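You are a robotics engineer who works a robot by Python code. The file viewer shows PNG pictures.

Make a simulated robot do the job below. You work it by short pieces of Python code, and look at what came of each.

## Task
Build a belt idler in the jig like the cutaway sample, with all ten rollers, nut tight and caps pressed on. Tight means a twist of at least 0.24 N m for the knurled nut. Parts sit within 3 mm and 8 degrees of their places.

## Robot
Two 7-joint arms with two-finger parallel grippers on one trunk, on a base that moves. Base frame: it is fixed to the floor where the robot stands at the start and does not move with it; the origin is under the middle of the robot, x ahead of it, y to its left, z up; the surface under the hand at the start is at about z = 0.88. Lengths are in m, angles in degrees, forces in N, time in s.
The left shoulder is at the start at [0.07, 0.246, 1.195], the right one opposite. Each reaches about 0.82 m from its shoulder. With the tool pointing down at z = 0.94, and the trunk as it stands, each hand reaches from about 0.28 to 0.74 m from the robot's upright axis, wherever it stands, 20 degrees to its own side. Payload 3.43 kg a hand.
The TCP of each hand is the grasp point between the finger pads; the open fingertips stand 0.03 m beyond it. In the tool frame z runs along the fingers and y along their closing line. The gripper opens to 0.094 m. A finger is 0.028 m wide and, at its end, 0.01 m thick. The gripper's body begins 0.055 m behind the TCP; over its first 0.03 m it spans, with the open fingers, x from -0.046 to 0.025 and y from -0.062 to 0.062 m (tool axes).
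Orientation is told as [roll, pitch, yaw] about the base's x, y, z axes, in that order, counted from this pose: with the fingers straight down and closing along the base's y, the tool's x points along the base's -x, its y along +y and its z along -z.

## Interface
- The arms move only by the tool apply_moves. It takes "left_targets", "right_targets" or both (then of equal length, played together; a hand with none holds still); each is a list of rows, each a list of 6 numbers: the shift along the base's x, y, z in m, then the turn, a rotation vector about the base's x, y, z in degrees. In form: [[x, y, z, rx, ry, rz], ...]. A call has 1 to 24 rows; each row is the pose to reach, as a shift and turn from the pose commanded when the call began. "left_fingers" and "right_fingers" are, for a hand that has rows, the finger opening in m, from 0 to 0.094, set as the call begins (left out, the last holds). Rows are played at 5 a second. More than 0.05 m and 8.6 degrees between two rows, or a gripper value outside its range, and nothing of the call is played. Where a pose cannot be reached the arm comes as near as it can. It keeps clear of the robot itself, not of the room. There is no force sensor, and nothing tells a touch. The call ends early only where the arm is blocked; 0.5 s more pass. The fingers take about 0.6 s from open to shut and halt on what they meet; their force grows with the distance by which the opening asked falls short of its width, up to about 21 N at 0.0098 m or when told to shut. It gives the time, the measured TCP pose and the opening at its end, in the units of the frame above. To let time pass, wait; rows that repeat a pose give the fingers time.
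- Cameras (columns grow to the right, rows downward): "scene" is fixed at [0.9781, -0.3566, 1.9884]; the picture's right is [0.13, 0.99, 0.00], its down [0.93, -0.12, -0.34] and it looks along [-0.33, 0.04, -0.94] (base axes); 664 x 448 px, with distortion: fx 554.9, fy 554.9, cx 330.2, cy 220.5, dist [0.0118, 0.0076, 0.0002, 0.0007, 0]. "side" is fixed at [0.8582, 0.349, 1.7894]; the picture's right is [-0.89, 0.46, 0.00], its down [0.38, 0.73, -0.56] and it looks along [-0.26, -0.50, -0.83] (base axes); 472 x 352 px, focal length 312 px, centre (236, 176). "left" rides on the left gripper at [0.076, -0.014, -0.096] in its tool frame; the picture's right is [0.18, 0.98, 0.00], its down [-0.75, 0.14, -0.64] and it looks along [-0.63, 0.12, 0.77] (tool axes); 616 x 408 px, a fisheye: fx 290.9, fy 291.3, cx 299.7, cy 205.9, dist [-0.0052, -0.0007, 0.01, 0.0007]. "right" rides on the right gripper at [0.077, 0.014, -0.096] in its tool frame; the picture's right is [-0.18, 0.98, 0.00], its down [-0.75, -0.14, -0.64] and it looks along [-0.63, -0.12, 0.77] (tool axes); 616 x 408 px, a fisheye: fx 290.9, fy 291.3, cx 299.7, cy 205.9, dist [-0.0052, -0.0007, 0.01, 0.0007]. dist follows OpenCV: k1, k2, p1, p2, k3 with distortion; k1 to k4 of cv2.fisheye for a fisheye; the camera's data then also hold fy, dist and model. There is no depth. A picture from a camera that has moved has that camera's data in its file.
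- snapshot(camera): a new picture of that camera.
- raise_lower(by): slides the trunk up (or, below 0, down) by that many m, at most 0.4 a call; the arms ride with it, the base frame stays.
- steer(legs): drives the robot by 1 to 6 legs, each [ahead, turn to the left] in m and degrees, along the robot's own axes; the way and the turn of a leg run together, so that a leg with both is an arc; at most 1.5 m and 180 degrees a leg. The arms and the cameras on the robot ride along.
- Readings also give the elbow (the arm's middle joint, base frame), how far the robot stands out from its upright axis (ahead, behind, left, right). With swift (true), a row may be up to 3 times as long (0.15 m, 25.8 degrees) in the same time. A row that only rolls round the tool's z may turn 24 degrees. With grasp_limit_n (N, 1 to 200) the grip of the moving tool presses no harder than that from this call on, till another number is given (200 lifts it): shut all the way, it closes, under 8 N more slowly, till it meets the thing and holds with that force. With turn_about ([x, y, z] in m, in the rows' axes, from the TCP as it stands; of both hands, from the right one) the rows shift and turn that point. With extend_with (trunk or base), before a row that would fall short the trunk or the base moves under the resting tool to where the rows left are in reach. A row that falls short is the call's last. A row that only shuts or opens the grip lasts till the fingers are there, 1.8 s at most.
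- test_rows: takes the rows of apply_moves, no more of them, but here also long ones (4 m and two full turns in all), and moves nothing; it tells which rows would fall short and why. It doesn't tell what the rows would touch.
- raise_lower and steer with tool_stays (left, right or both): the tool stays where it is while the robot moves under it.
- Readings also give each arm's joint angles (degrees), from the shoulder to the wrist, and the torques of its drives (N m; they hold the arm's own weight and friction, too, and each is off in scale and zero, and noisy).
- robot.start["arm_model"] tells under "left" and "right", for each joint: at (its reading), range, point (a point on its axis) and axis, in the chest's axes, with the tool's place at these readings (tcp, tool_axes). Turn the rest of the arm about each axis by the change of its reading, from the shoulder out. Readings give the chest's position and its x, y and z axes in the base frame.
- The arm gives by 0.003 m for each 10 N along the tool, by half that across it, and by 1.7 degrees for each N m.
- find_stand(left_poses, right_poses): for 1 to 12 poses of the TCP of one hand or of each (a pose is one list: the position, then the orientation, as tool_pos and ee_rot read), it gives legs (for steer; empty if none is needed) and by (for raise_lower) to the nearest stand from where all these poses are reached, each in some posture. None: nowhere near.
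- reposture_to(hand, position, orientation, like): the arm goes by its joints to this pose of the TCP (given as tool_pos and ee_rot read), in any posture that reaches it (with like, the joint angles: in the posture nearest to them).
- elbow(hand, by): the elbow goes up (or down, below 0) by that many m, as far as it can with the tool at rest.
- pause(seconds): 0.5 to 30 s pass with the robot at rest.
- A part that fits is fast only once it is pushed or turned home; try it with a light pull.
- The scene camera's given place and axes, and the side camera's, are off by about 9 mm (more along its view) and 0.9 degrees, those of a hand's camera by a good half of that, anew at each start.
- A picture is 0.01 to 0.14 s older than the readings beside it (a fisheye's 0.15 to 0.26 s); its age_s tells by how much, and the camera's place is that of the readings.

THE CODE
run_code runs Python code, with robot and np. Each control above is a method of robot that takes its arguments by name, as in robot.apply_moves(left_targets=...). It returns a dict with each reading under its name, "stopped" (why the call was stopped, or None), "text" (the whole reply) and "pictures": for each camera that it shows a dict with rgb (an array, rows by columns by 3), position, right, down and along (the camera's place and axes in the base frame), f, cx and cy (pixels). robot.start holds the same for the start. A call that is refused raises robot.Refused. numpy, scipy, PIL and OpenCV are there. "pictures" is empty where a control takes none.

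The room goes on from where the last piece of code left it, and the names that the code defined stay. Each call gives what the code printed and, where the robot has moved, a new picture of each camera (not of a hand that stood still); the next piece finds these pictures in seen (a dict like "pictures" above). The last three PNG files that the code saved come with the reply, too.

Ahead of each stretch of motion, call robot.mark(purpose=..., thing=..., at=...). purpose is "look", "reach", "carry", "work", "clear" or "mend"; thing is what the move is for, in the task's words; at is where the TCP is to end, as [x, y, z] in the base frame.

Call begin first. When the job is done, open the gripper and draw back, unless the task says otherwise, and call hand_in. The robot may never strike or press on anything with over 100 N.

Request:
begin()

```text
The code runs in /workdir/runs/start0.
clock: 0.0
left_tool_pos: [0.5435, 0.0566, 1.1672]
left_ee_rot: [0.0, -0.1, 0.0]
left_finger_gap: 0.0937
left_joint angles: [142.9, 1.1, 35.2, 74.0, 4.9, -90.3, 61.1]
left_joint torques: [16.48, 3.98, 4.54, -7.62, -0.05, 0.07, 0.13]
left_elbow: [0.265, 0.2359, 1.411]
right_tool_pos: [0.3996, -0.4171, 1.2465]
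right_ee_rot: [-0.1, -0.2, 0.0]
right_finger_gap: 0.094
right_joint angles: [169.6, -12.7, -39.7, 101.6, 45.0, -94.2, -13.6]
right_joint torques: [10.62, -2.99, -2.73, -8.22, -0.02, -0.18, -0.01]
right_elbow: [0.1418, -0.2, 1.4763]
trunk travel left (down, up): [-0.775, 0.065]
robot x, y, heading: [0.0021, -0.0029, 0.1]
stands out: [0.602, 0.272, 0.313, 0.48]
chest position: [0.0005, 0.0004, 1.1949]
chest axes: [[1.0, 0.0, -0.0001], [0.0, 1.0, 0.0001], [0.0001, -0.0001, 1.0]]
at 0 s; pictures: scene, right, left, side
```

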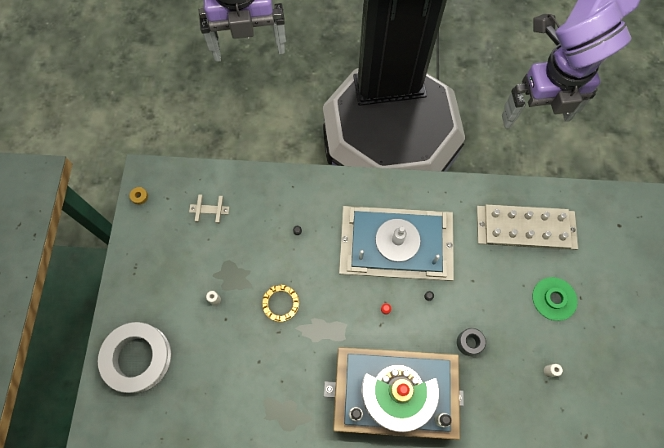

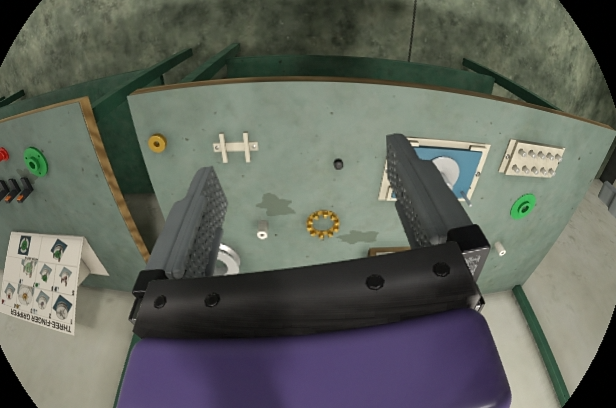

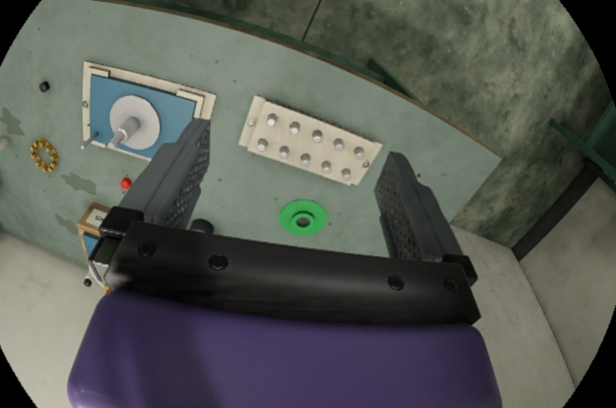

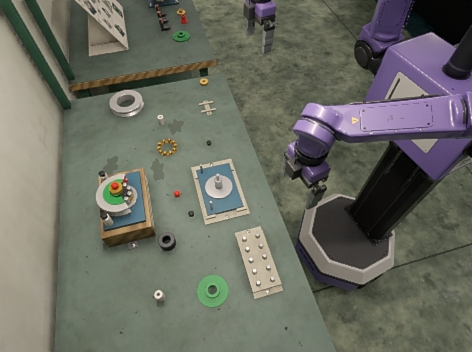

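```python
import numpy as np, cv2
from PIL import Image
print(robot.start.keys())
print(robot.start['arm_model'])
P=robot.start['pictures']
for k,v in P.items():
    print(k,{a:(b if a!='rgb' else b.shape) for a,b in v.items()})
def crop(img,x0,y0,x1,y1,s,name):
    im=Image.fromarray(img[y0:y1,x0:x1]).resize(((x1-x0)*s,(y1-y0)*s),Image.LANCZOS); im.save(name)
crop(P['scene']['rgb'],310,190,600,448,4,'a.png')
crop(P['scene']['rgb'],80,170,330,410,4,'b.png')
crop(P['side']['rgb'],80,60,300,320,4,'c.png')
```

```text
dict_keys(['stopped', 'text', 'clock', 'left_tool_pos', 'left_ee_rot', 'left_finger_gap', 'left_joint angles', 'left_joint torques', 'left_elbow', 'right_tool_pos', 'right_ee_rot', 'right_finger_gap', 'right_joint angles', 'right_joint torques', 'right_elbow', 'trunk travel left (down, up)', 'robot x, y, heading', 'stands out', 'chest position', 'chest axes', 'pictures', 'arm_model'])
{'left': {'at': [142.93, 1.1, 35.16, 73.96, 4.91, -90.32, 61.09], 'range': [[-66.0, 170.0], [-23.0, 147.0], [-147.0, 147.0], [2.0, 144.0], [-164.0, 164.0], [-164.0, 164.0], [-172.0, 172.0]], 'point': [[0.0698, 0.1772, 0.0001], [0.0698, 0.2464, 0.0001], [0.1222, 0.2481, 0.0694], [0.2638, 0.2349, 0.2167], [0.3612, 0.1815, 0.2173], [0.5432, 0.0569, 0.1616], [0.5432, 0.0568, 0.1066]], 'axis': [[0.0, -1.0, 0.0001], [-0.798, 0.0001, 0.6026], [-0.6025, -0.0193, -0.7979], [0.45, 0.8174, -0.3597], [-0.7999, 0.548, 0.2445], [-0.759, -0.4179, 0.4994], [-0.0014, 0.0006, 1.0]], 'slides': [False, False, False, False, False, False, False], 'tcp': [0.5434, 0.0568, -0.0284], 'tool_axes': [[-1.0, 0.0005, -0.0014], [0.0005, 1.0, -0.0006], [0.0014, -0.0006, -1.0]]}, 'right': {'at': [169.6, -12.69, -39.73, 101.58, 45.02, -94.25, -13.63], 'range': [[-66.0, 170.0], [-23.0, 147.0], [-147.0, 147.0], [2.0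, 144.0], [-164.0, 164.0], [-164.0, 164.0], [-172.0, 172.0]], 'point': [[0.0698, -0.177, 0.0001], [0.0698, -0.2462, 0.0001], [0.0851, -0.2271, 0.0834], [0.144, -0.201, 0.2779], [0.2319, -0.2685, 0.2851], [0.3981, -0.4174, 0.2412], [0.3982, -0.4175, 0.1862]], 'axis': [[0.0, -1.0, 0.0001], [0.9836, 0.0, -0.1804], [0.176, 0.2197, 0.9596], [0.5982, 0.7503, -0.2815], [0.7306, -0.6549, -0.1932], [-0.2024, -0.842, -0.5], [0.0015, -0.0006, -1.0]], 'slides': [False, False, False, False, False, False, False], 'tcp': [0.3984, -0.4175, 0.0512], 'tool_axes': [[-1.0, -0.001, -0.0015], [-0.001, 1.0, -0.0006], [0.0015, -0.0006, -1.0]]}}
scene {'position': array([ 0.9781, -0.3566,  1.9884]), 'right': array([0.1322, 0.9912, 0.    ]), 'down': array([ 0.9337, -0.1245, -0.3358]), 'along': array([-0.3328,  0.0444, -0.9419]), 'f': 554.9, 'cx': 330.2, 'cy': 220.5, 'fy': 554.9, 'dist': array([0.0118, 0.0076, 0.0002, 0.0007, 0.    ]), 'model': 'radial', 'age_s': 0.112, 'rgb': (448, 664, 3)}
right {'position': array([ 0.3233, -0.4049,  1.3417]), 'right': array([1.832e-01, 9.831e-01, 2.000e-04]), 'down': array([ 0.7523, -0.1403,  0.6438]), 'along': array([ 0.6329, -0.1178, -0.7652]), 'f': 290.9, 'cx': 299.7, 'cy': 205.9, 'fy': 291.3, 'dist': array([-0.0052, -0.0007,  0.01  ,  0.0007]), 'model': 'fisheye', 'age_s': 0.208, 'rgb': (408, 616, 3)}
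left {'position': array([0.4691, 0.0421, 1.2636]), 'right': array([-0.1832,  0.9831,  0.    ]), 'down': array([0.7531, 0.1403, 0.6429]), 'along': array([ 0.6319,  0.1178, -0.7659]), 'f': 290.9, 'cx': 299.7, 'cy': 205.9, 'fy': 291.3, 'dist': array([-0.0052, -0.0007,  0.01  ,  0.0007]), 'model': 'fisheye', 'age_s': 0.177, 'rgb': (408, 616, 3)}
side {'position': array([0.8582, 0.349 , 1.7894]), 'right': array([-0.8904,  0.4552,  0.    ]), 'down': array([ 0.3756,  0.7346, -0.565 ]), 'along': array([-0.2572, -0.5031, -0.8251]), 'f': 312.3, 'cx': 236.0, 'cy': 176.0, 'age_s': 0.088, 'rgb': (352, 472, 3)}
at 0 s; pictures: a.png, b.png, c.png
```

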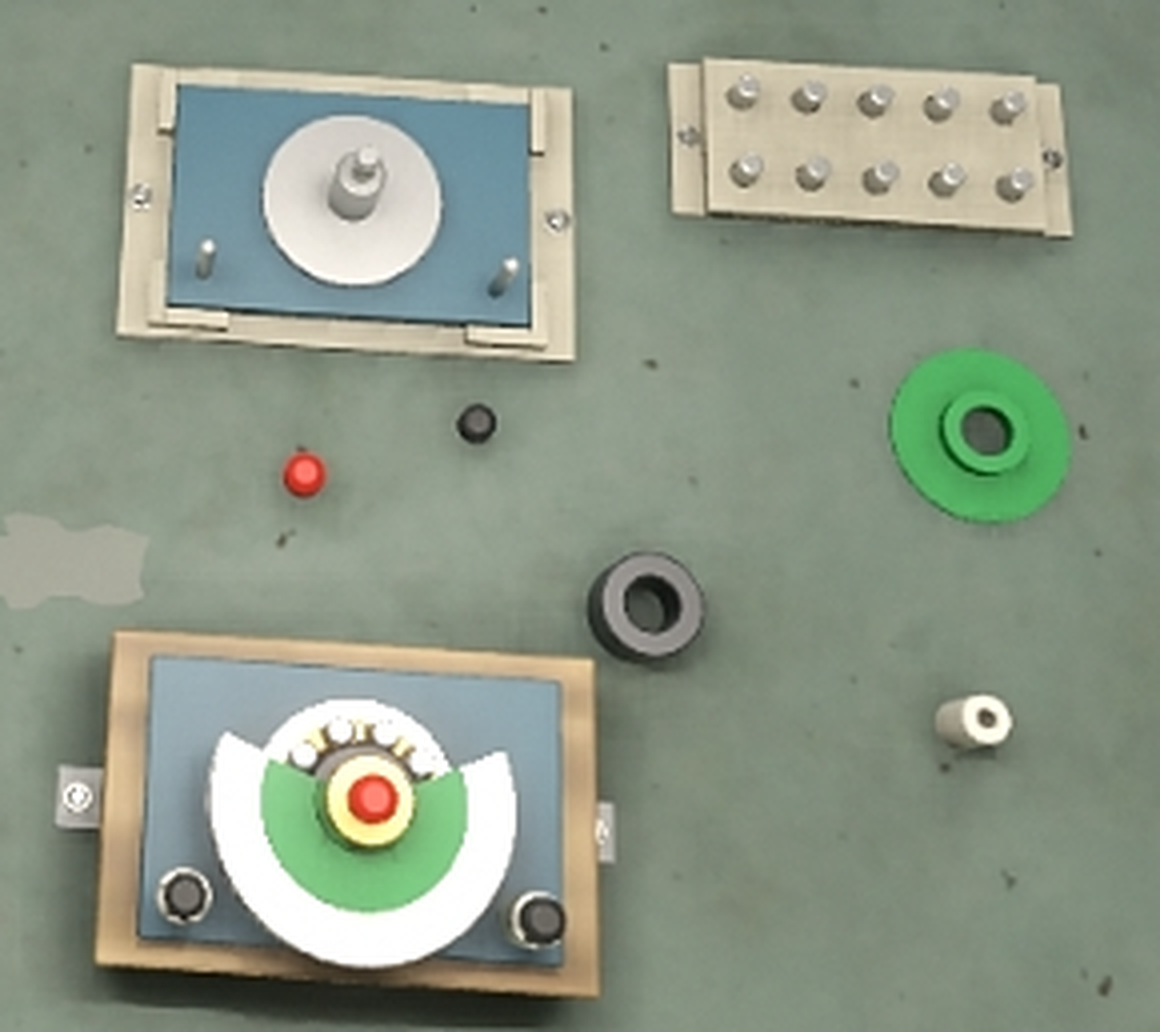

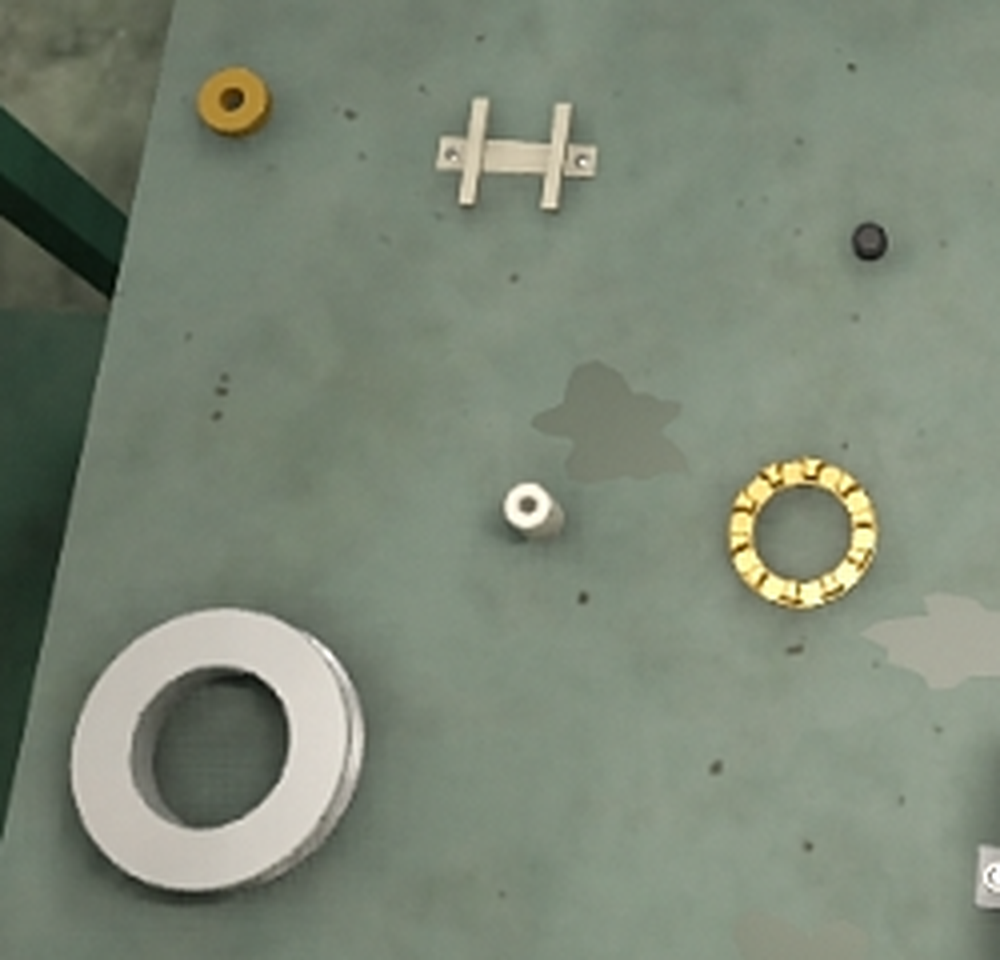

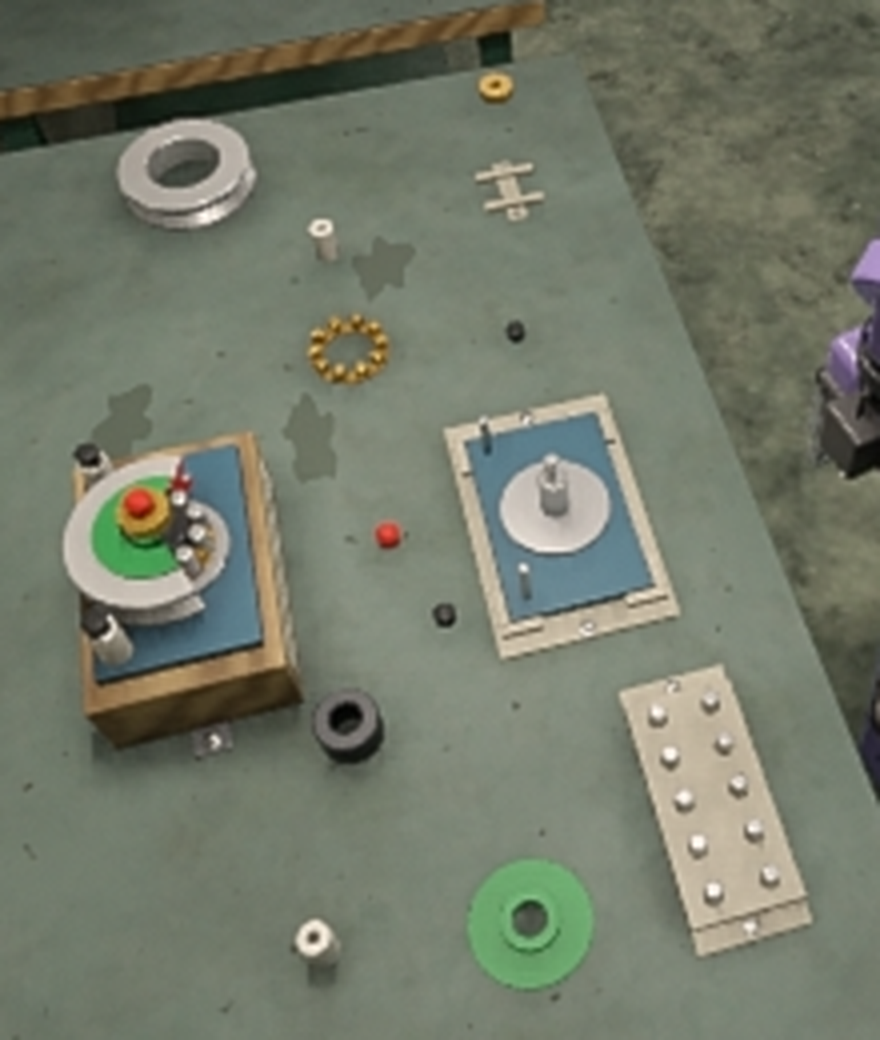

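```python
def avg(cam,n=8):
    ims=[]
    for i in range(n):
        r=robot.snapshot(camera=cam); p=r['pictures'][cam]; ims.append(p['rgb'].astype(np.float32))
    q=dict(p); q['rgb']=np.clip(np.mean(ims,0)+.5,0,255).astype(np.uint8); return q,r
S0={}
for c in ['scene','side','left','right']:
    S0[c],r=avg(c)
print(r['text'])
crop(S0['scene']['rgb'],320,340,470,448,8,'a.png')
crop(S0['side']['rgb'],85,155,185,260,10,'b.png')
crop(S0['left']['rgb'],0,40,400,310,3,'c.png')
```

```text
taken
at 0 s; pictures: a.png, b.png, c.png
```

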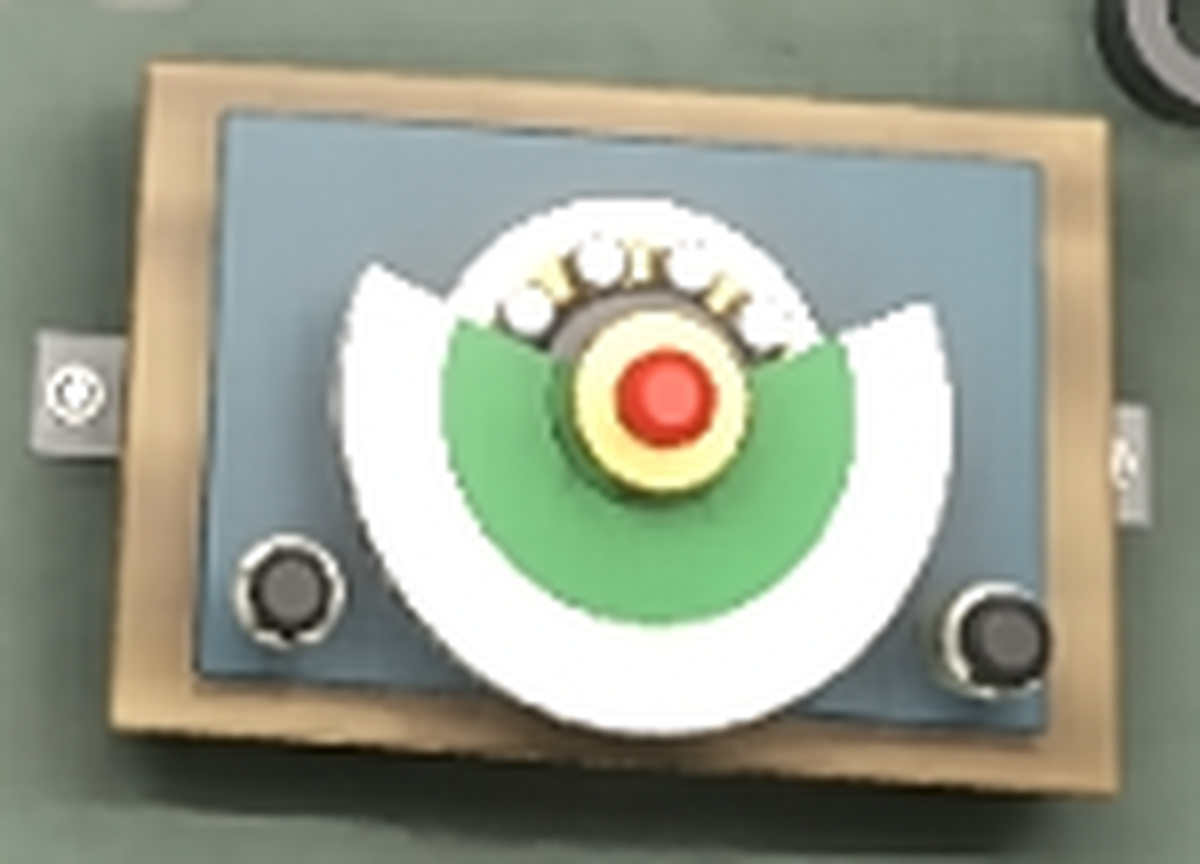

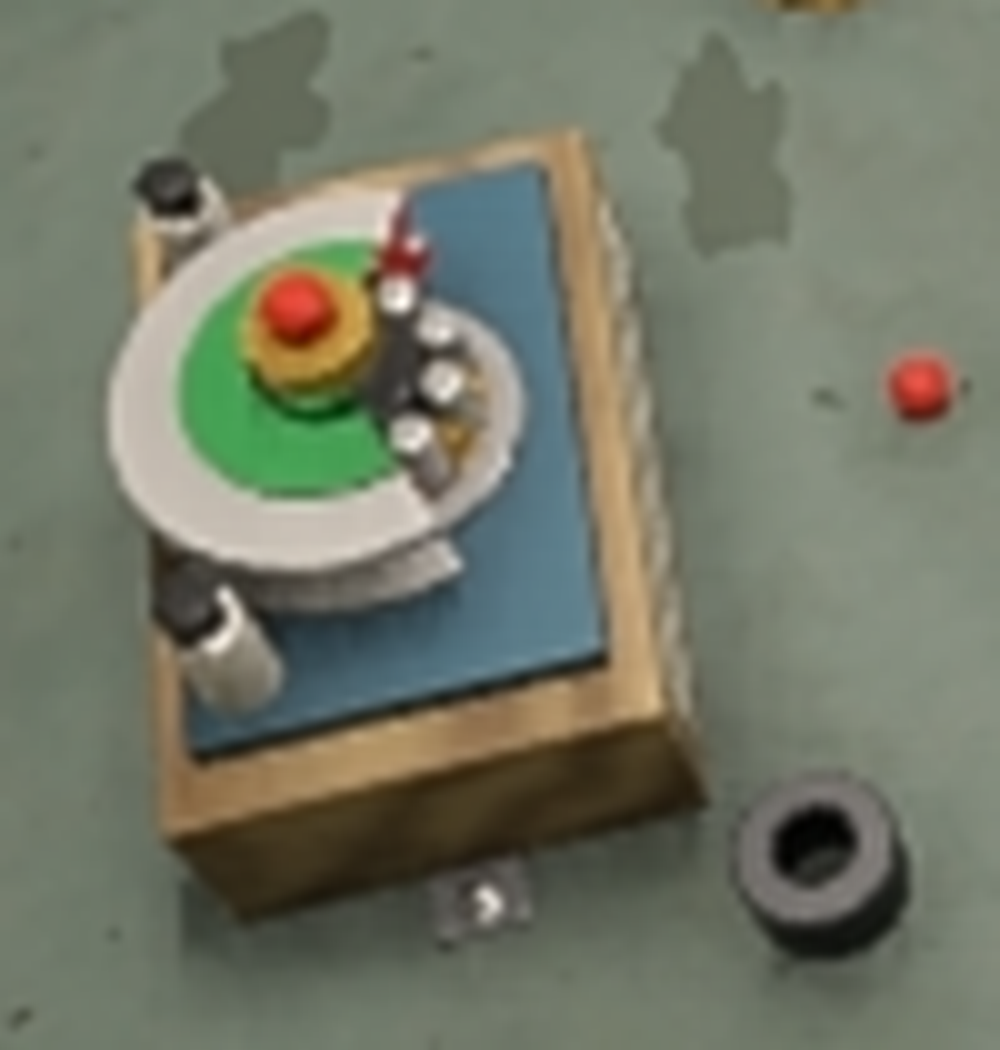

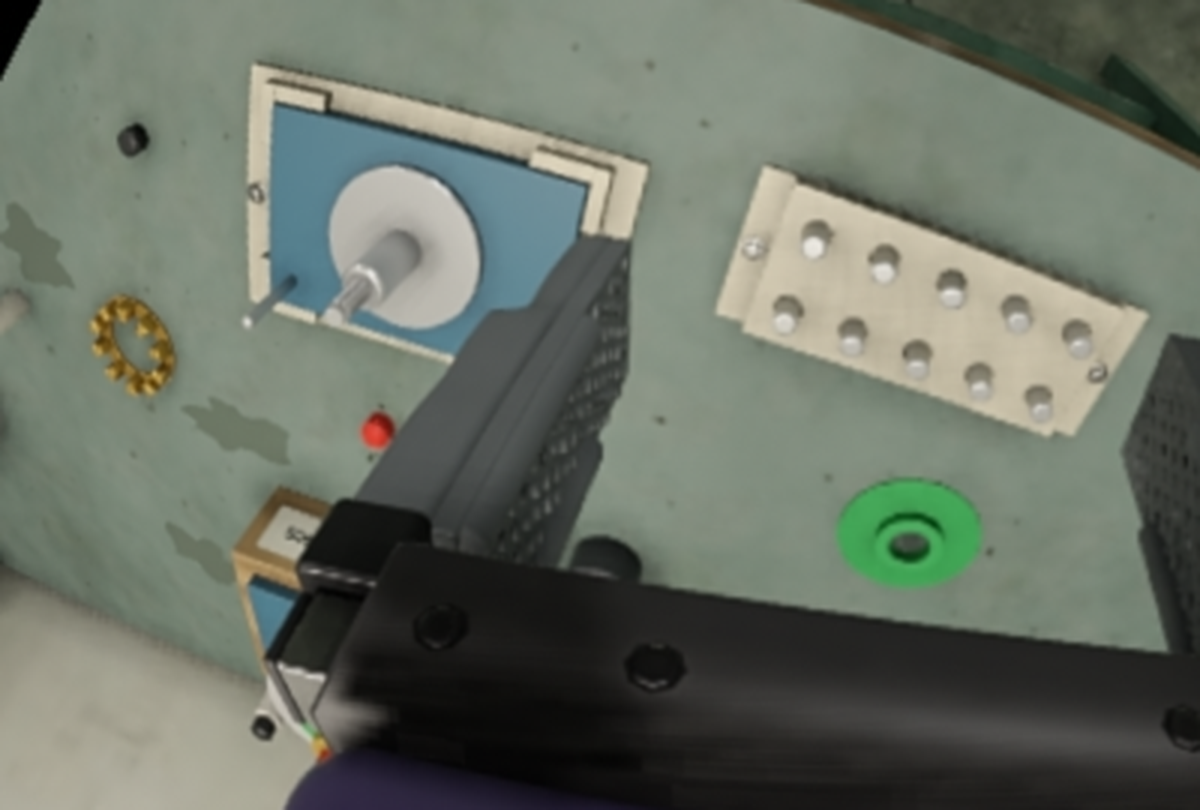

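```python
from scipy.spatial.transform import Rotation as Rot
from scipy.optimize import least_squares
def camR(p): return np.array([p['right'],p['down'],p['along']],float)
def proj(p,X):
    X=np.atleast_2d(np.array(X,float)); c=(X-np.array(p['position']))@camR(p).T
    fx=p['f']; fy=p.get('fy',fx); m=p.get('model')
    if m=='fisheye':
        r=np.hypot(c[:,0],c[:,1]); th=np.arctan2(r,c[:,2]); k=p['dist']
        td=th*(1+k[0]*th**2+k[1]*th**4+k[2]*th**6+k[3]*th**8); s=td/np.maximum(r,1e-12)
        x=c[:,0]*s;y=c[:,1]*s
    else:
        x=c[:,0]/c[:,2];y=c[:,1]/c[:,2]
        if m=='radial':
            k1,k2,p1,p2,k3=p['dist']; r2=x*x+y*y; d=1+k1*r2+k2*r2*r2+k3*r2**3
            x,y=x*d+2*p1*x*y+p2*(r2+2*x*x), y*d+p1*(r2+2*y*y)+2*p2*x*y
    return np.c_[fx*x+p['cx'],fy*y+p['cy']]
def ray(p,uv):
    uv=np.atleast_2d(np.array(uv,float)); fx=p['f']; fy=p.get('fy',fx); m=p.get('model')
    x=(uv[:,0]-p['cx'])/fx;y=(uv[:,1]-p['cy'])/fy
    if m=='fisheye':
        td=np.hypot(x,y); th=td.copy();k=p['dist']
        for i in range(20): th=td/(1+k[0]*th**2+k[1]*th**4+k[2]*th**6+k[3]*th**8)
        s=np.sin(th)/np.maximum(td,1e-12); d=np.c_[x*s,y*s,np.cos(th)]
    else:
        if m=='radial':
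            k1,k2,p1,p2,k3=p['dist'];x0,y0=x.copy(),y.copy()
            for i in range(10):
                r2=x*x+y*y; dd=1+k1*r2+k2*r2*r2+k3*r2**3
                x,y=(x0-2*p1*x*y-p2*(r2+2*x*x))/dd,(y0-p1*(r2+2*y*y)-2*p2*x*y)/dd
        d=np.c_[x,y,np.ones_like(x)]; d/=np.linalg.norm(d,axis=1)[:,None]
    return d@camR(p)
def onz(p,uv,z):
    d=ray(p,uv); o=np.array(p['position']); t=(z-o[2])/d[:,2]; return o+d*t[:,None]
def tri(*obs):
    A=np.zeros((3,3));b=np.zeros(3)
    for p,uv in obs:
        d=ray(p,uv)[0];M=np.eye(3)-np.outer(d,d);A+=M;b+=M@np.array(p['position'])
    X=np.linalg.solve(A,b); return X,[np.round(proj(p,X)[0]-uv,1) for p,uv in obs]
np.set_printoptions(precision=4,suppress=True,linewidth=160)
sc,sd,L0,R0=S0['scene'],S0['side'],S0['left'],S0['right']
A=lambda x,y:(310+x/4-.5,190+y/4-.5); B=lambda x,y:(80+x/4-.5,170+y/4-.5); C=lambda x,y:(80+x/4-.5,60+y/4-.5); D=lambda x,y:(x/3-.5,40+y/3-.5)
pts={'shaft top':[(sc,A(367,157)),(sd,C(551,461)),(L0,D(335,315))],
'pinR top':[(sc,A(207,246)),(sd,C(484,421)),(L0,D(248,321))],
'pinL top':[(sc,A(511,263)),(sd,C(524,568))],
'red':[(sc,A(305,474)),(sd,C(387,533)),(L0,D(378,432))],
'blackL':[(sc,A(478,422)),(sd,C(444,613))],
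'blackR':[(sc,B(870,240)),(sd,C(515,329)),(L0,D(132,141))],
'ring top':[(sc,A(652,602)),(sd,C(346,717))],
'cover top':[(sc,A(987,430)),(sd,C(529,917)),(L0,D(909,544))],
'sleeveL top':[(sc,A(987,718)),(sd,C(314,937))],
'sleeveR top':[(sc,B(527,505)),(sd,C(321,228))],
'nut':[(sc,B(232,98)),(sd,C(496,85))],
'cage':[(sc,B(803,533)),(sd,C(349,350)),(L0,D(133,345))],
'pulley top':[(sc,B(211,748)),(sd,C(184,164))],
'sample cap':[(sc,A(374,797)),(sd,C(139,501))],
'jig screwR':[(sc,A(141,196)),(sd,C(527,417)),(L0,D(256,191))],
'jig screwL':[(sc,A(557,221)),(sd,C(588,627))],
'tray screwR':[(sc,A(688,136)),(sd,C(673,686)),(L0,D(754,247))],
'tray screwL':[(sc,A(1051,158)),(sd,C(751,927)),(L0,D(1097,373))],
'roller00':[(sc,A(747,86)),(sd,C(710,701)),(L0,D(815,246))],
'roller14':[(sc,A(1021,179)),(sd,C(713,891)),(L0,D(1040,409))],
'H':[(sc,B(516,157)),(sd,C(509,189))],
}
for k,o in pts.items(): print(k,*tri(*o))
print('pulley d',onz(sc,[B(72,760),B(350,735),B(131,750),B(290,745)],0.92))
print('ring d',onz(sc,[A(603,602),A(702,602),A(624,602),A(681,602)],0.91))
print('cage d',onz(sc,[B(728,533),B(879,533),B(755,533),B(852,533)],0.89))
print('cover d',onz(sc,[A(890,435),A(1071,435),A(944,430),A(1029,430),A(963,430),A(1012,430)],0.89))
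```

```text
shaft top [ 0.6544 -0.1754  0.9725] [array([-0.3,  0.2]), array([0.7, 1.2]), array([-2.8,  1. ])]
pinR top [ 0.6805 -0.2558  0.9438] [array([-0.1,  0.3]), array([0.6, 1.3]), array([-2.9,  0.7])]
pinL top [ 0.7106 -0.1119  0.9535] [array([0., 0.]), array([-0., -0.])]
red [ 0.7873 -0.2219  0.8906] [array([-1. , -0.1]), array([1.1, 1.7]), array([-2.4,  1.7])]
blackL [ 0.7754 -0.132   0.9017] [array([ 0., -0.]), array([-0., -0.])]
blackR [ 0.6018 -0.3765  0.89  ] [array([-0.1,  0.6]), array([0.6, 2. ]), array([-4.4,  0.3])]
ring top [ 0.8748 -0.0722  0.9253] [array([-0. , -0.1]), array([-0.1,  0. ])]
cover top [0.8108 0.1134 0.8942] [array([-2.9,  0.3]), array([0.9, 0.4]), array([1.5, 2.2])]
sleeveL top [0.9468 0.0676 0.9297] [array([-0., -0.]), array([-0.1,  0. ])]
sleeveR top [ 0.7256 -0.555   0.9293] [array([-0.1, -0.4]), array([-0.2,  0.1])]
nut [ 0.4813 -0.7004  0.9046] [array([-0.1, -0.6]), array([-0.2,  0.2])]
cage [ 0.7482 -0.4286  0.8843] [array([-0.8,  0. ]), array([0.7, 1.9]), array([-2.8,  1.1])]
pulley top [ 0.8186 -0.7095  0.9232] [array([-0.1, -1. ]), array([-0.4,  0.2])]
sample cap [ 0.9477 -0.2336  1.0469] [array([-0.1, -0.4]), array([-0.3,  0.1])]
jig screwR [ 0.6332 -0.2806  0.8893] [array([-0.3,  0.1]), array([0.6, 1.5]), array([-3.1,  0.8])]
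jig screwL [ 0.6774 -0.0708  0.8971] [array([0.1, 0.1]), array([ 0. , -0.1])]
tray screwR [0.6396 0.0052 0.8945] [array([-0.8,  0. ]), array([0.6, 0.2]), array([-0.1,  1.2])]
tray screwL [0.6769 0.1866 0.8922] [array([-2.1,  0.8]), array([ 0.2, -0.4]), array([2.7, 1.4])]
roller00 [0.6248 0.0348 0.9149] [array([-0.6,  0.7]), array([ 0.5, -0.4]), array([0.9, 0.8])]
roller14 [0.6917 0.1577 0.9127] [array([-2.4,  0.9]), array([ 0.4, -0.4]), array([3. , 1.7])]
H [ 0.5309 -0.5558  0.8956] [array([-0.1, -0.5]), array([-0.2,  0.1])]
pulley d [[ 0.8168 -0.7747  0.92  ]
 [ 0.8227 -0.6456  0.92  ]
 [ 0.8159 -0.7474  0.92  ]
 [ 0.8236 -0.6737  0.92  ]]
ring d [[ 0.8705 -0.0913  0.91  ]
 [ 0.8767 -0.0445  0.91  ]
 [ 0.8718 -0.0814  0.91  ]
 [ 0.8754 -0.0544  0.91  ]]
cage d [[ 0.7446 -0.4638  0.89  ]
 [ 0.7546 -0.3891  0.89  ]
 [ 0.7464 -0.4504  0.89  ]
 [ 0.7528 -0.4024  0.89  ]]
cover d [[0.8066 0.0727 0.89  ]
 [0.8183 0.1617 0.89  ]
 [0.8076 0.0999 0.89  ]
 [0.8131 0.1418 0.89  ]
 [0.8089 0.1093 0.89  ]
 [0.812  0.1334 0.89  ]]
at 0 s; pictures: none, as the robot has not moved
```

```python
print('edge',onz(sc,[(126,155),(330,165),(660,182),(70,446)],0.885))
print('base',onz(sc,[(323,106),(354,69),(441,72),(465,130),(455,95),(440,168),(335,160)],0.2))
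crop(R0['rgb'],0,0,616,340,2,'a.png')
crop(sd['rgb'],200,0,472,352,3,'b.png')
crop(L0['rgb'],150,0,616,260,3,'c.png')
```

```text
edge [[ 0.3771 -0.7299  0.885 ]
 [ 0.4603 -0.288   0.885 ]
 [ 0.5947  0.4101  0.885 ]
 [ 0.9606 -0.8364  0.885 ]]
base [[-0.1022 -0.2394  0.2   ]
 [-0.2457 -0.1026  0.2   ]
 [-0.1887  0.2209  0.2   ]
 [ 0.0653  0.2584  0.2   ]
 [-0.0833  0.2527  0.2   ]
 [ 0.2021  0.1388  0.2   ]
 [ 0.1218 -0.2252  0.2   ]]
at 0 s; pictures: a.png, b.png, c.png
```

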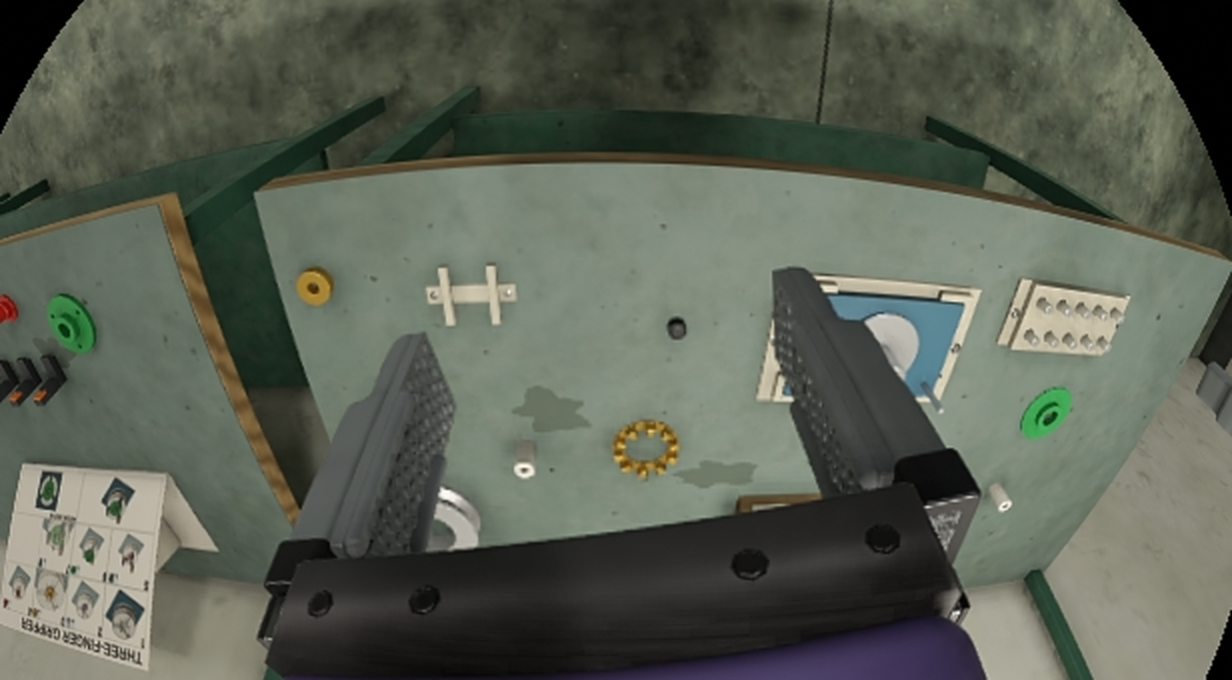

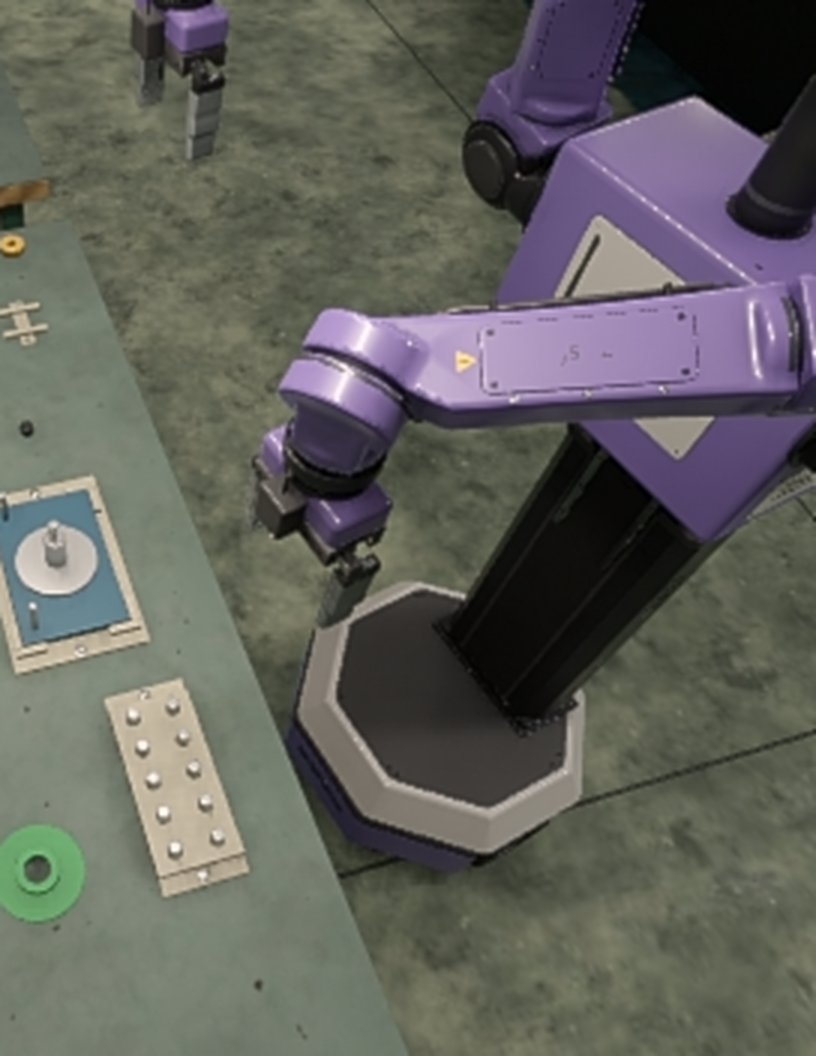

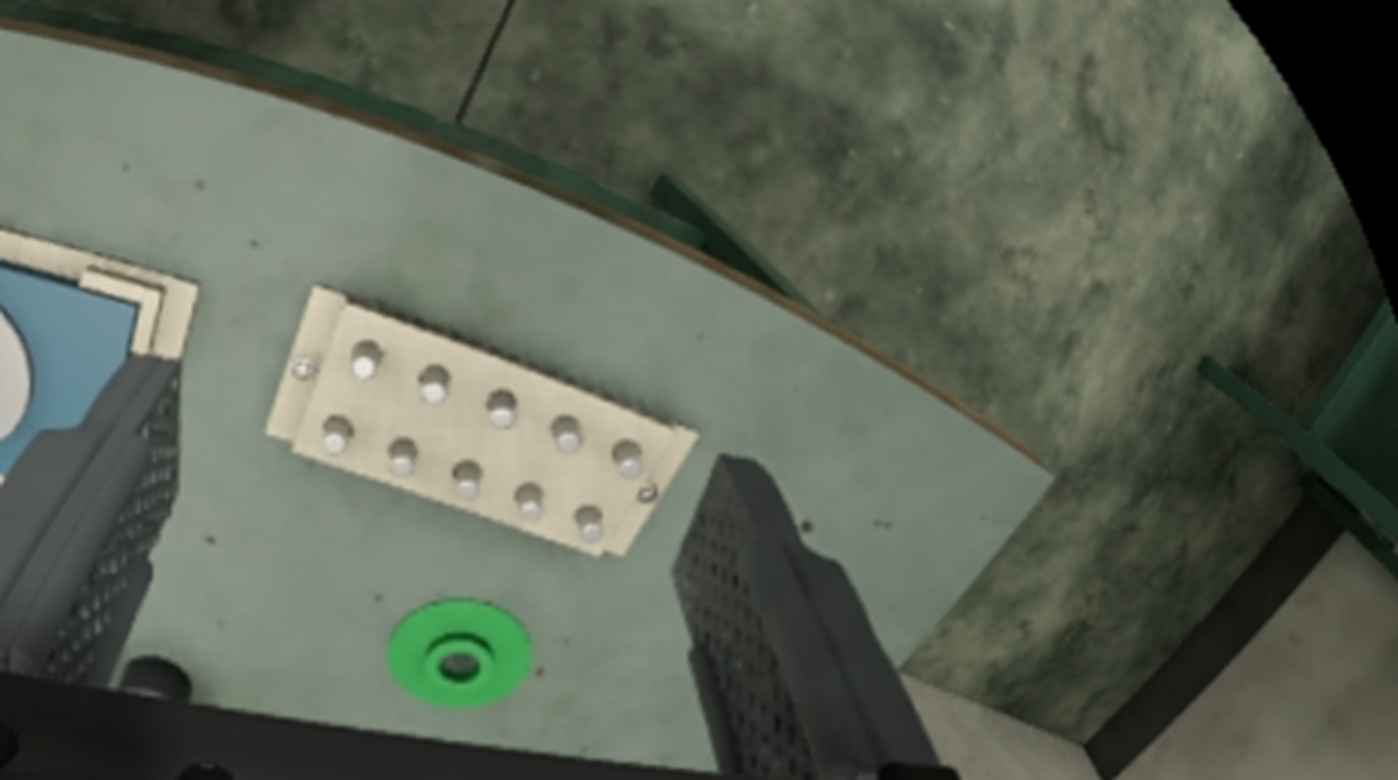

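```python
TH=np.radians(-10.9); U=np.array([np.cos(TH),np.sin(TH),0]); V=np.array([-np.sin(TH),np.cos(TH),0])
uv=lambda X:np.c_[np.atleast_2d(X)@U,np.atleast_2d(X)@V,np.atleast_2d(X)[:,2]]
print('leg feet',uv(onz(R0,[(238,44),(464,59)],0)), uv(onz(L0,[(150+660/3,178/3)],0)))
for z in (0.15,0.2,0.25,0.3): print(z,uv(onz(R0,[(229,58),(330,56),(410,61),(492,77)],z))[:,0], uv(onz(L0,[(150+460/3,120/3),(150+700/3,232/3)],z))[:,0])
print('edge',uv(onz(R0,[(129,96),(330,82),(500,99)],0.885)))
print(robot.find_stand(left_poses=[[0.947,0.068,0.94,0,0,-11],[0.875,-0.072,0.94,0,0,-11],[0.625,0.035,0.94,0,0,-11],[0.655,-0.175,0.95,0,0,-11]],right_poses=[[0.775,-0.69,0.93,0,0,-11],[0.481,-0.70,0.92,0,0,-11],[0.655,-0.175,0.95,0,0,-11],[0.748,-0.428,0.92,0,0,-11]])['text'])
```

```text
leg feet [[ 0.5776 -0.6116  0.    ]
 [ 0.5738  0.4741  0.    ]] [[0.5615 0.4987 0.    ]]
0.15 [0.6141 0.6131 0.6047 0.6086] [0.5809 0.5909]
0.2 [0.6049 0.6039 0.5958 0.5996] [0.5752 0.5847]
0.25 [0.5956 0.5947 0.587  0.5906] [0.5694 0.5785]
0.3 [0.5864 0.5855 0.5781 0.5816] [0.5637 0.5723]
edge [[ 0.5237 -0.6407  0.885 ]
 [ 0.5212 -0.2875  0.885 ]
 [ 0.5148  0.0395  0.885 ]]
legs: [[0.0, -36.9], [0.375, 0.0], [0.0, 36.9]]
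by: 0.0
at 0 s; pictures: scene, side
```

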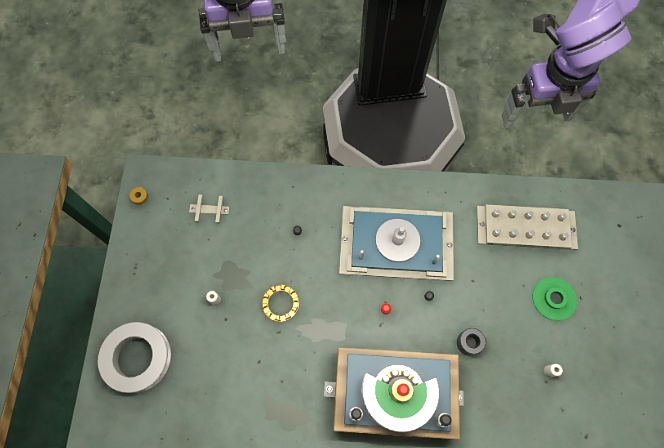

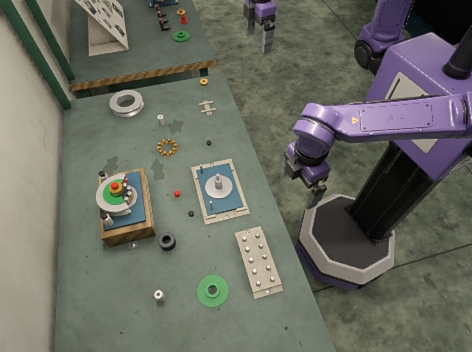

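```python
import pickle
RD=np.diag([-1.,1.,-1.])
def toolR(e): return Rot.from_euler('xyz',e,degrees=True).as_matrix()@RD
LOG=[]; ST={}
def upd(r):
    for k,v in r.items():
        if k not in('pictures','text'): ST[k]=v
    return r
def grab(tag,cams=('left','right'),n=4):
    d={'tag':tag,'st':dict(ST)}
    for c in cams: d[c],_=avg(c,n)
    LOG.append(d); return d
upd(robot.start); LOG.append({'tag':'start','st':dict(ST),**S0})
robot.mark(purpose='reach',thing='stand at the jig',at=[0.782,-0.215,1.167])
for i,leg in enumerate([[0,-35.3],[0.291,0],[0,24.4]]):
    r=upd(robot.steer(legs=[leg])); print(r['stopped'],r['robot x, y, heading'],r['chest position'])
    grab('drive%d'%i,('left','right','scene','side') if i==2 else ('left','right'))
    if r['stopped']: break
print(r['text'])
Image.fromarray(LOG[-2]['left']['rgb']).save('a.png');Image.fromarray(LOG[-3]['left']['rgb']).save('b.png')
```

```text
None [-0.0004, -0.0006, -35.8] [0.0, -0.0001, 1.1949]
None [0.2336, -0.1685, -36.1] [0.2382, -0.1716, 1.195]
None [0.2338, -0.1729, -10.4] [0.2366, -0.1718, 1.1945]
clock: 6.9
left_tool_pos: [0.7815, -0.2151, 1.1662]
left_ee_rot: [0.0, -0.1, -10.8]
left_finger_gap: 0.0937
left_joint angles: [143.0, 1.1, 35.1, 74.2, 4.9, -90.2, 61.0]
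left_joint torques: [16.06, 3.33, 4.3, -7.48, -0.06, 0.09, 0.1]
left_elbow: [0.5414, 0.0085, 1.4124]
right_tool_pos: [0.5514, -0.6565, 1.2464]
right_ee_rot: [0.1, 0.1, -10.8]
right_finger_gap: 0.094
right_joint angles: [169.6, -12.6, -39.6, 101.5, 45.0, -94.3, -13.5]
right_joint torques: [11.27, -2.45, -2.65, -7.85, -0.01, -0.16, -0.08]
right_elbow: [0.3413, -0.3972, 1.473]
trunk travel left (down, up): [-0.775, 0.065]
robot x, y, heading: [0.2338, -0.1729, -10.4]
stands out: [0.602, 0.272, 0.312, 0.481]
chest position: [0.2366, -0.1718, 1.1945]
chest axes: [[0.9825, -0.1862, 0.0], [0.1862, 0.9825, 0.001], [-0.0001, -0.001, 1.0]]
at 7 s; pictures: scene, right, left, side, a.png, b.png
```

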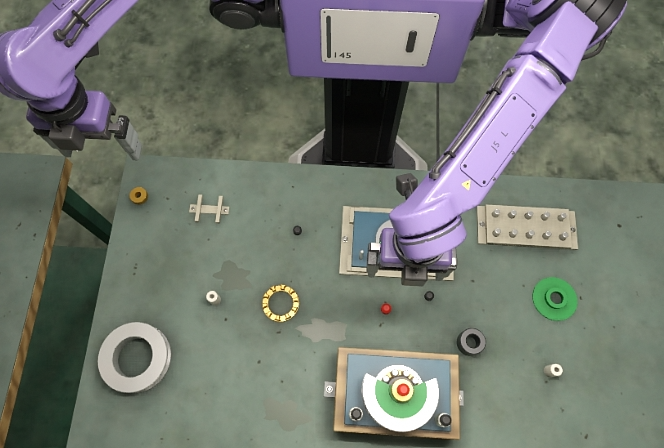

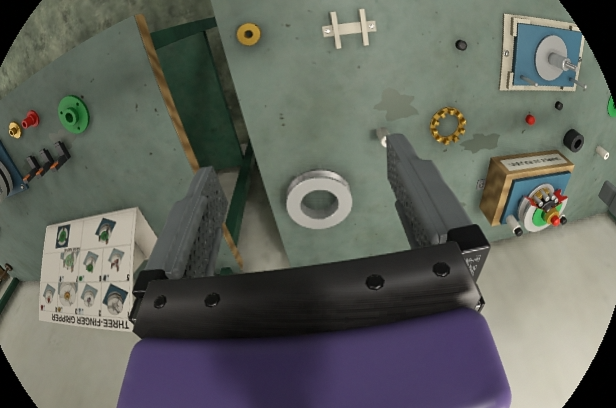

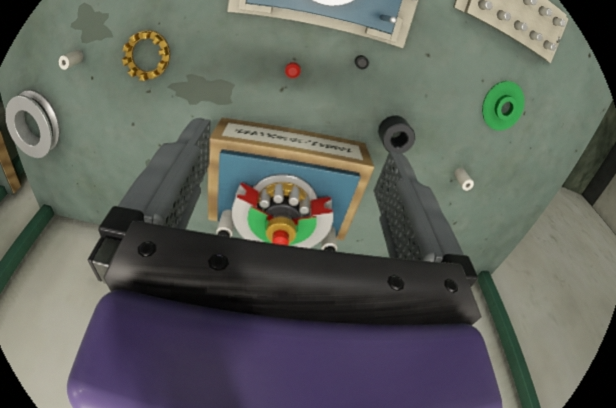

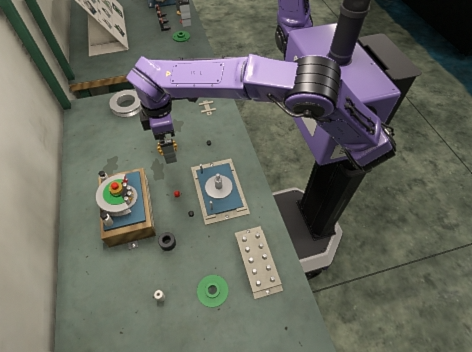

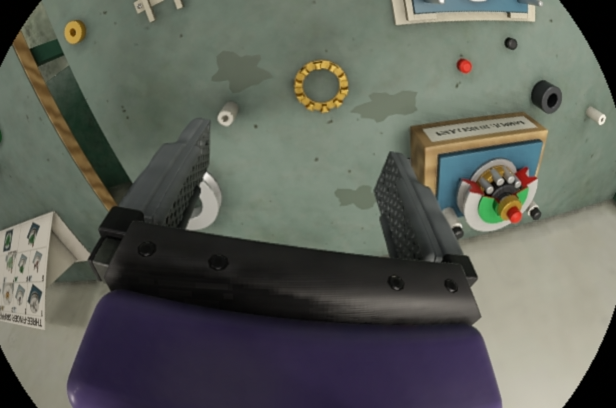

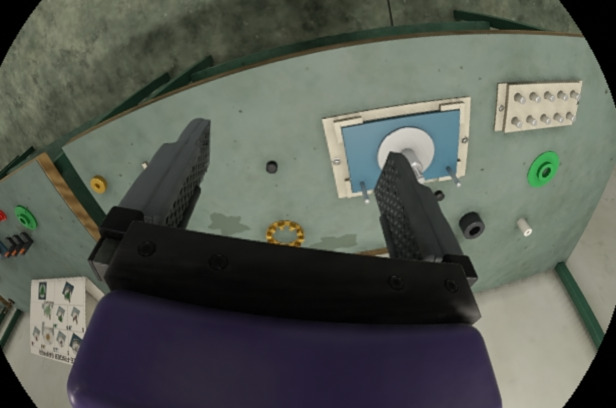

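```python
d=LOG[-1]
d['left'],_=avg('left',12); d['right'],_=avg('right',12)
def cropr(img,x0,y0,x1,y1,s,name):
    im=Image.fromarray(img[y0:y1,x0:x1]).resize(((x1-x0)*s,(y1-y0)*s),Image.BICUBIC).rotate(180); im.save(name)
cropr(d['left']['rgb'],200,110,380,260,7,'a.png')
cropr(d['right']['rgb'],230,0,616,250,4,'b.png')
cropr(LOG[-2]['left']['rgb'],400,70,610,245,6,'c.png')
for d in LOG:
  for h in('left','right'):
    p=d[h];Rt=toolR(d['st'][h+'_ee_rot']);t=np.array(d['st'][h+'_tool_pos'])
    print(h,Rt.T@(p['position']-t),(camR(p)@Rt).ravel())
```

```text
left [ 0.0742 -0.0145 -0.0965] [ 0.1832  0.9831 -0.0003 -0.7542  0.1403 -0.6416 -0.6306  0.1178  0.767 ]
right [ 0.076   0.012  -0.0955] [-0.1832  0.9831 -0.0013 -0.7545 -0.1414 -0.6409 -0.6302 -0.1165  0.7676]
left [ 0.0743 -0.0145 -0.0962] [ 0.1852  0.9828 -0.0013 -0.7538  0.1411 -0.6417 -0.6304  0.12    0.767 ]
right [ 0.0762  0.0149 -0.0959] [-0.183   0.9831  0.0013 -0.7537 -0.1394 -0.6423 -0.6313 -0.1186  0.7665]
left [ 0.0742 -0.0144 -0.0974] [ 0.1841  0.9829  0.0016 -0.7534  0.1422 -0.6421 -0.6313  0.1171  0.7667]
right [ 0.0746  0.0159 -0.0954] [-0.186   0.9825 -0.0007 -0.7538 -0.1432 -0.6413 -0.6302 -0.1188  0.7673]
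left [ 0.0748 -0.016  -0.0972] [ 0.1861  0.9825 -0.0015 -0.7546  0.1419 -0.6407 -0.6293  0.1205  0.7678]
right [ 0.0761  0.0134 -0.0953] [-0.1817  0.9834  0.0007 -0.7525 -0.1385 -0.644  -0.6331 -0.1175  0.7651]
at 7 s; pictures: a.png, b.png, c.png
```

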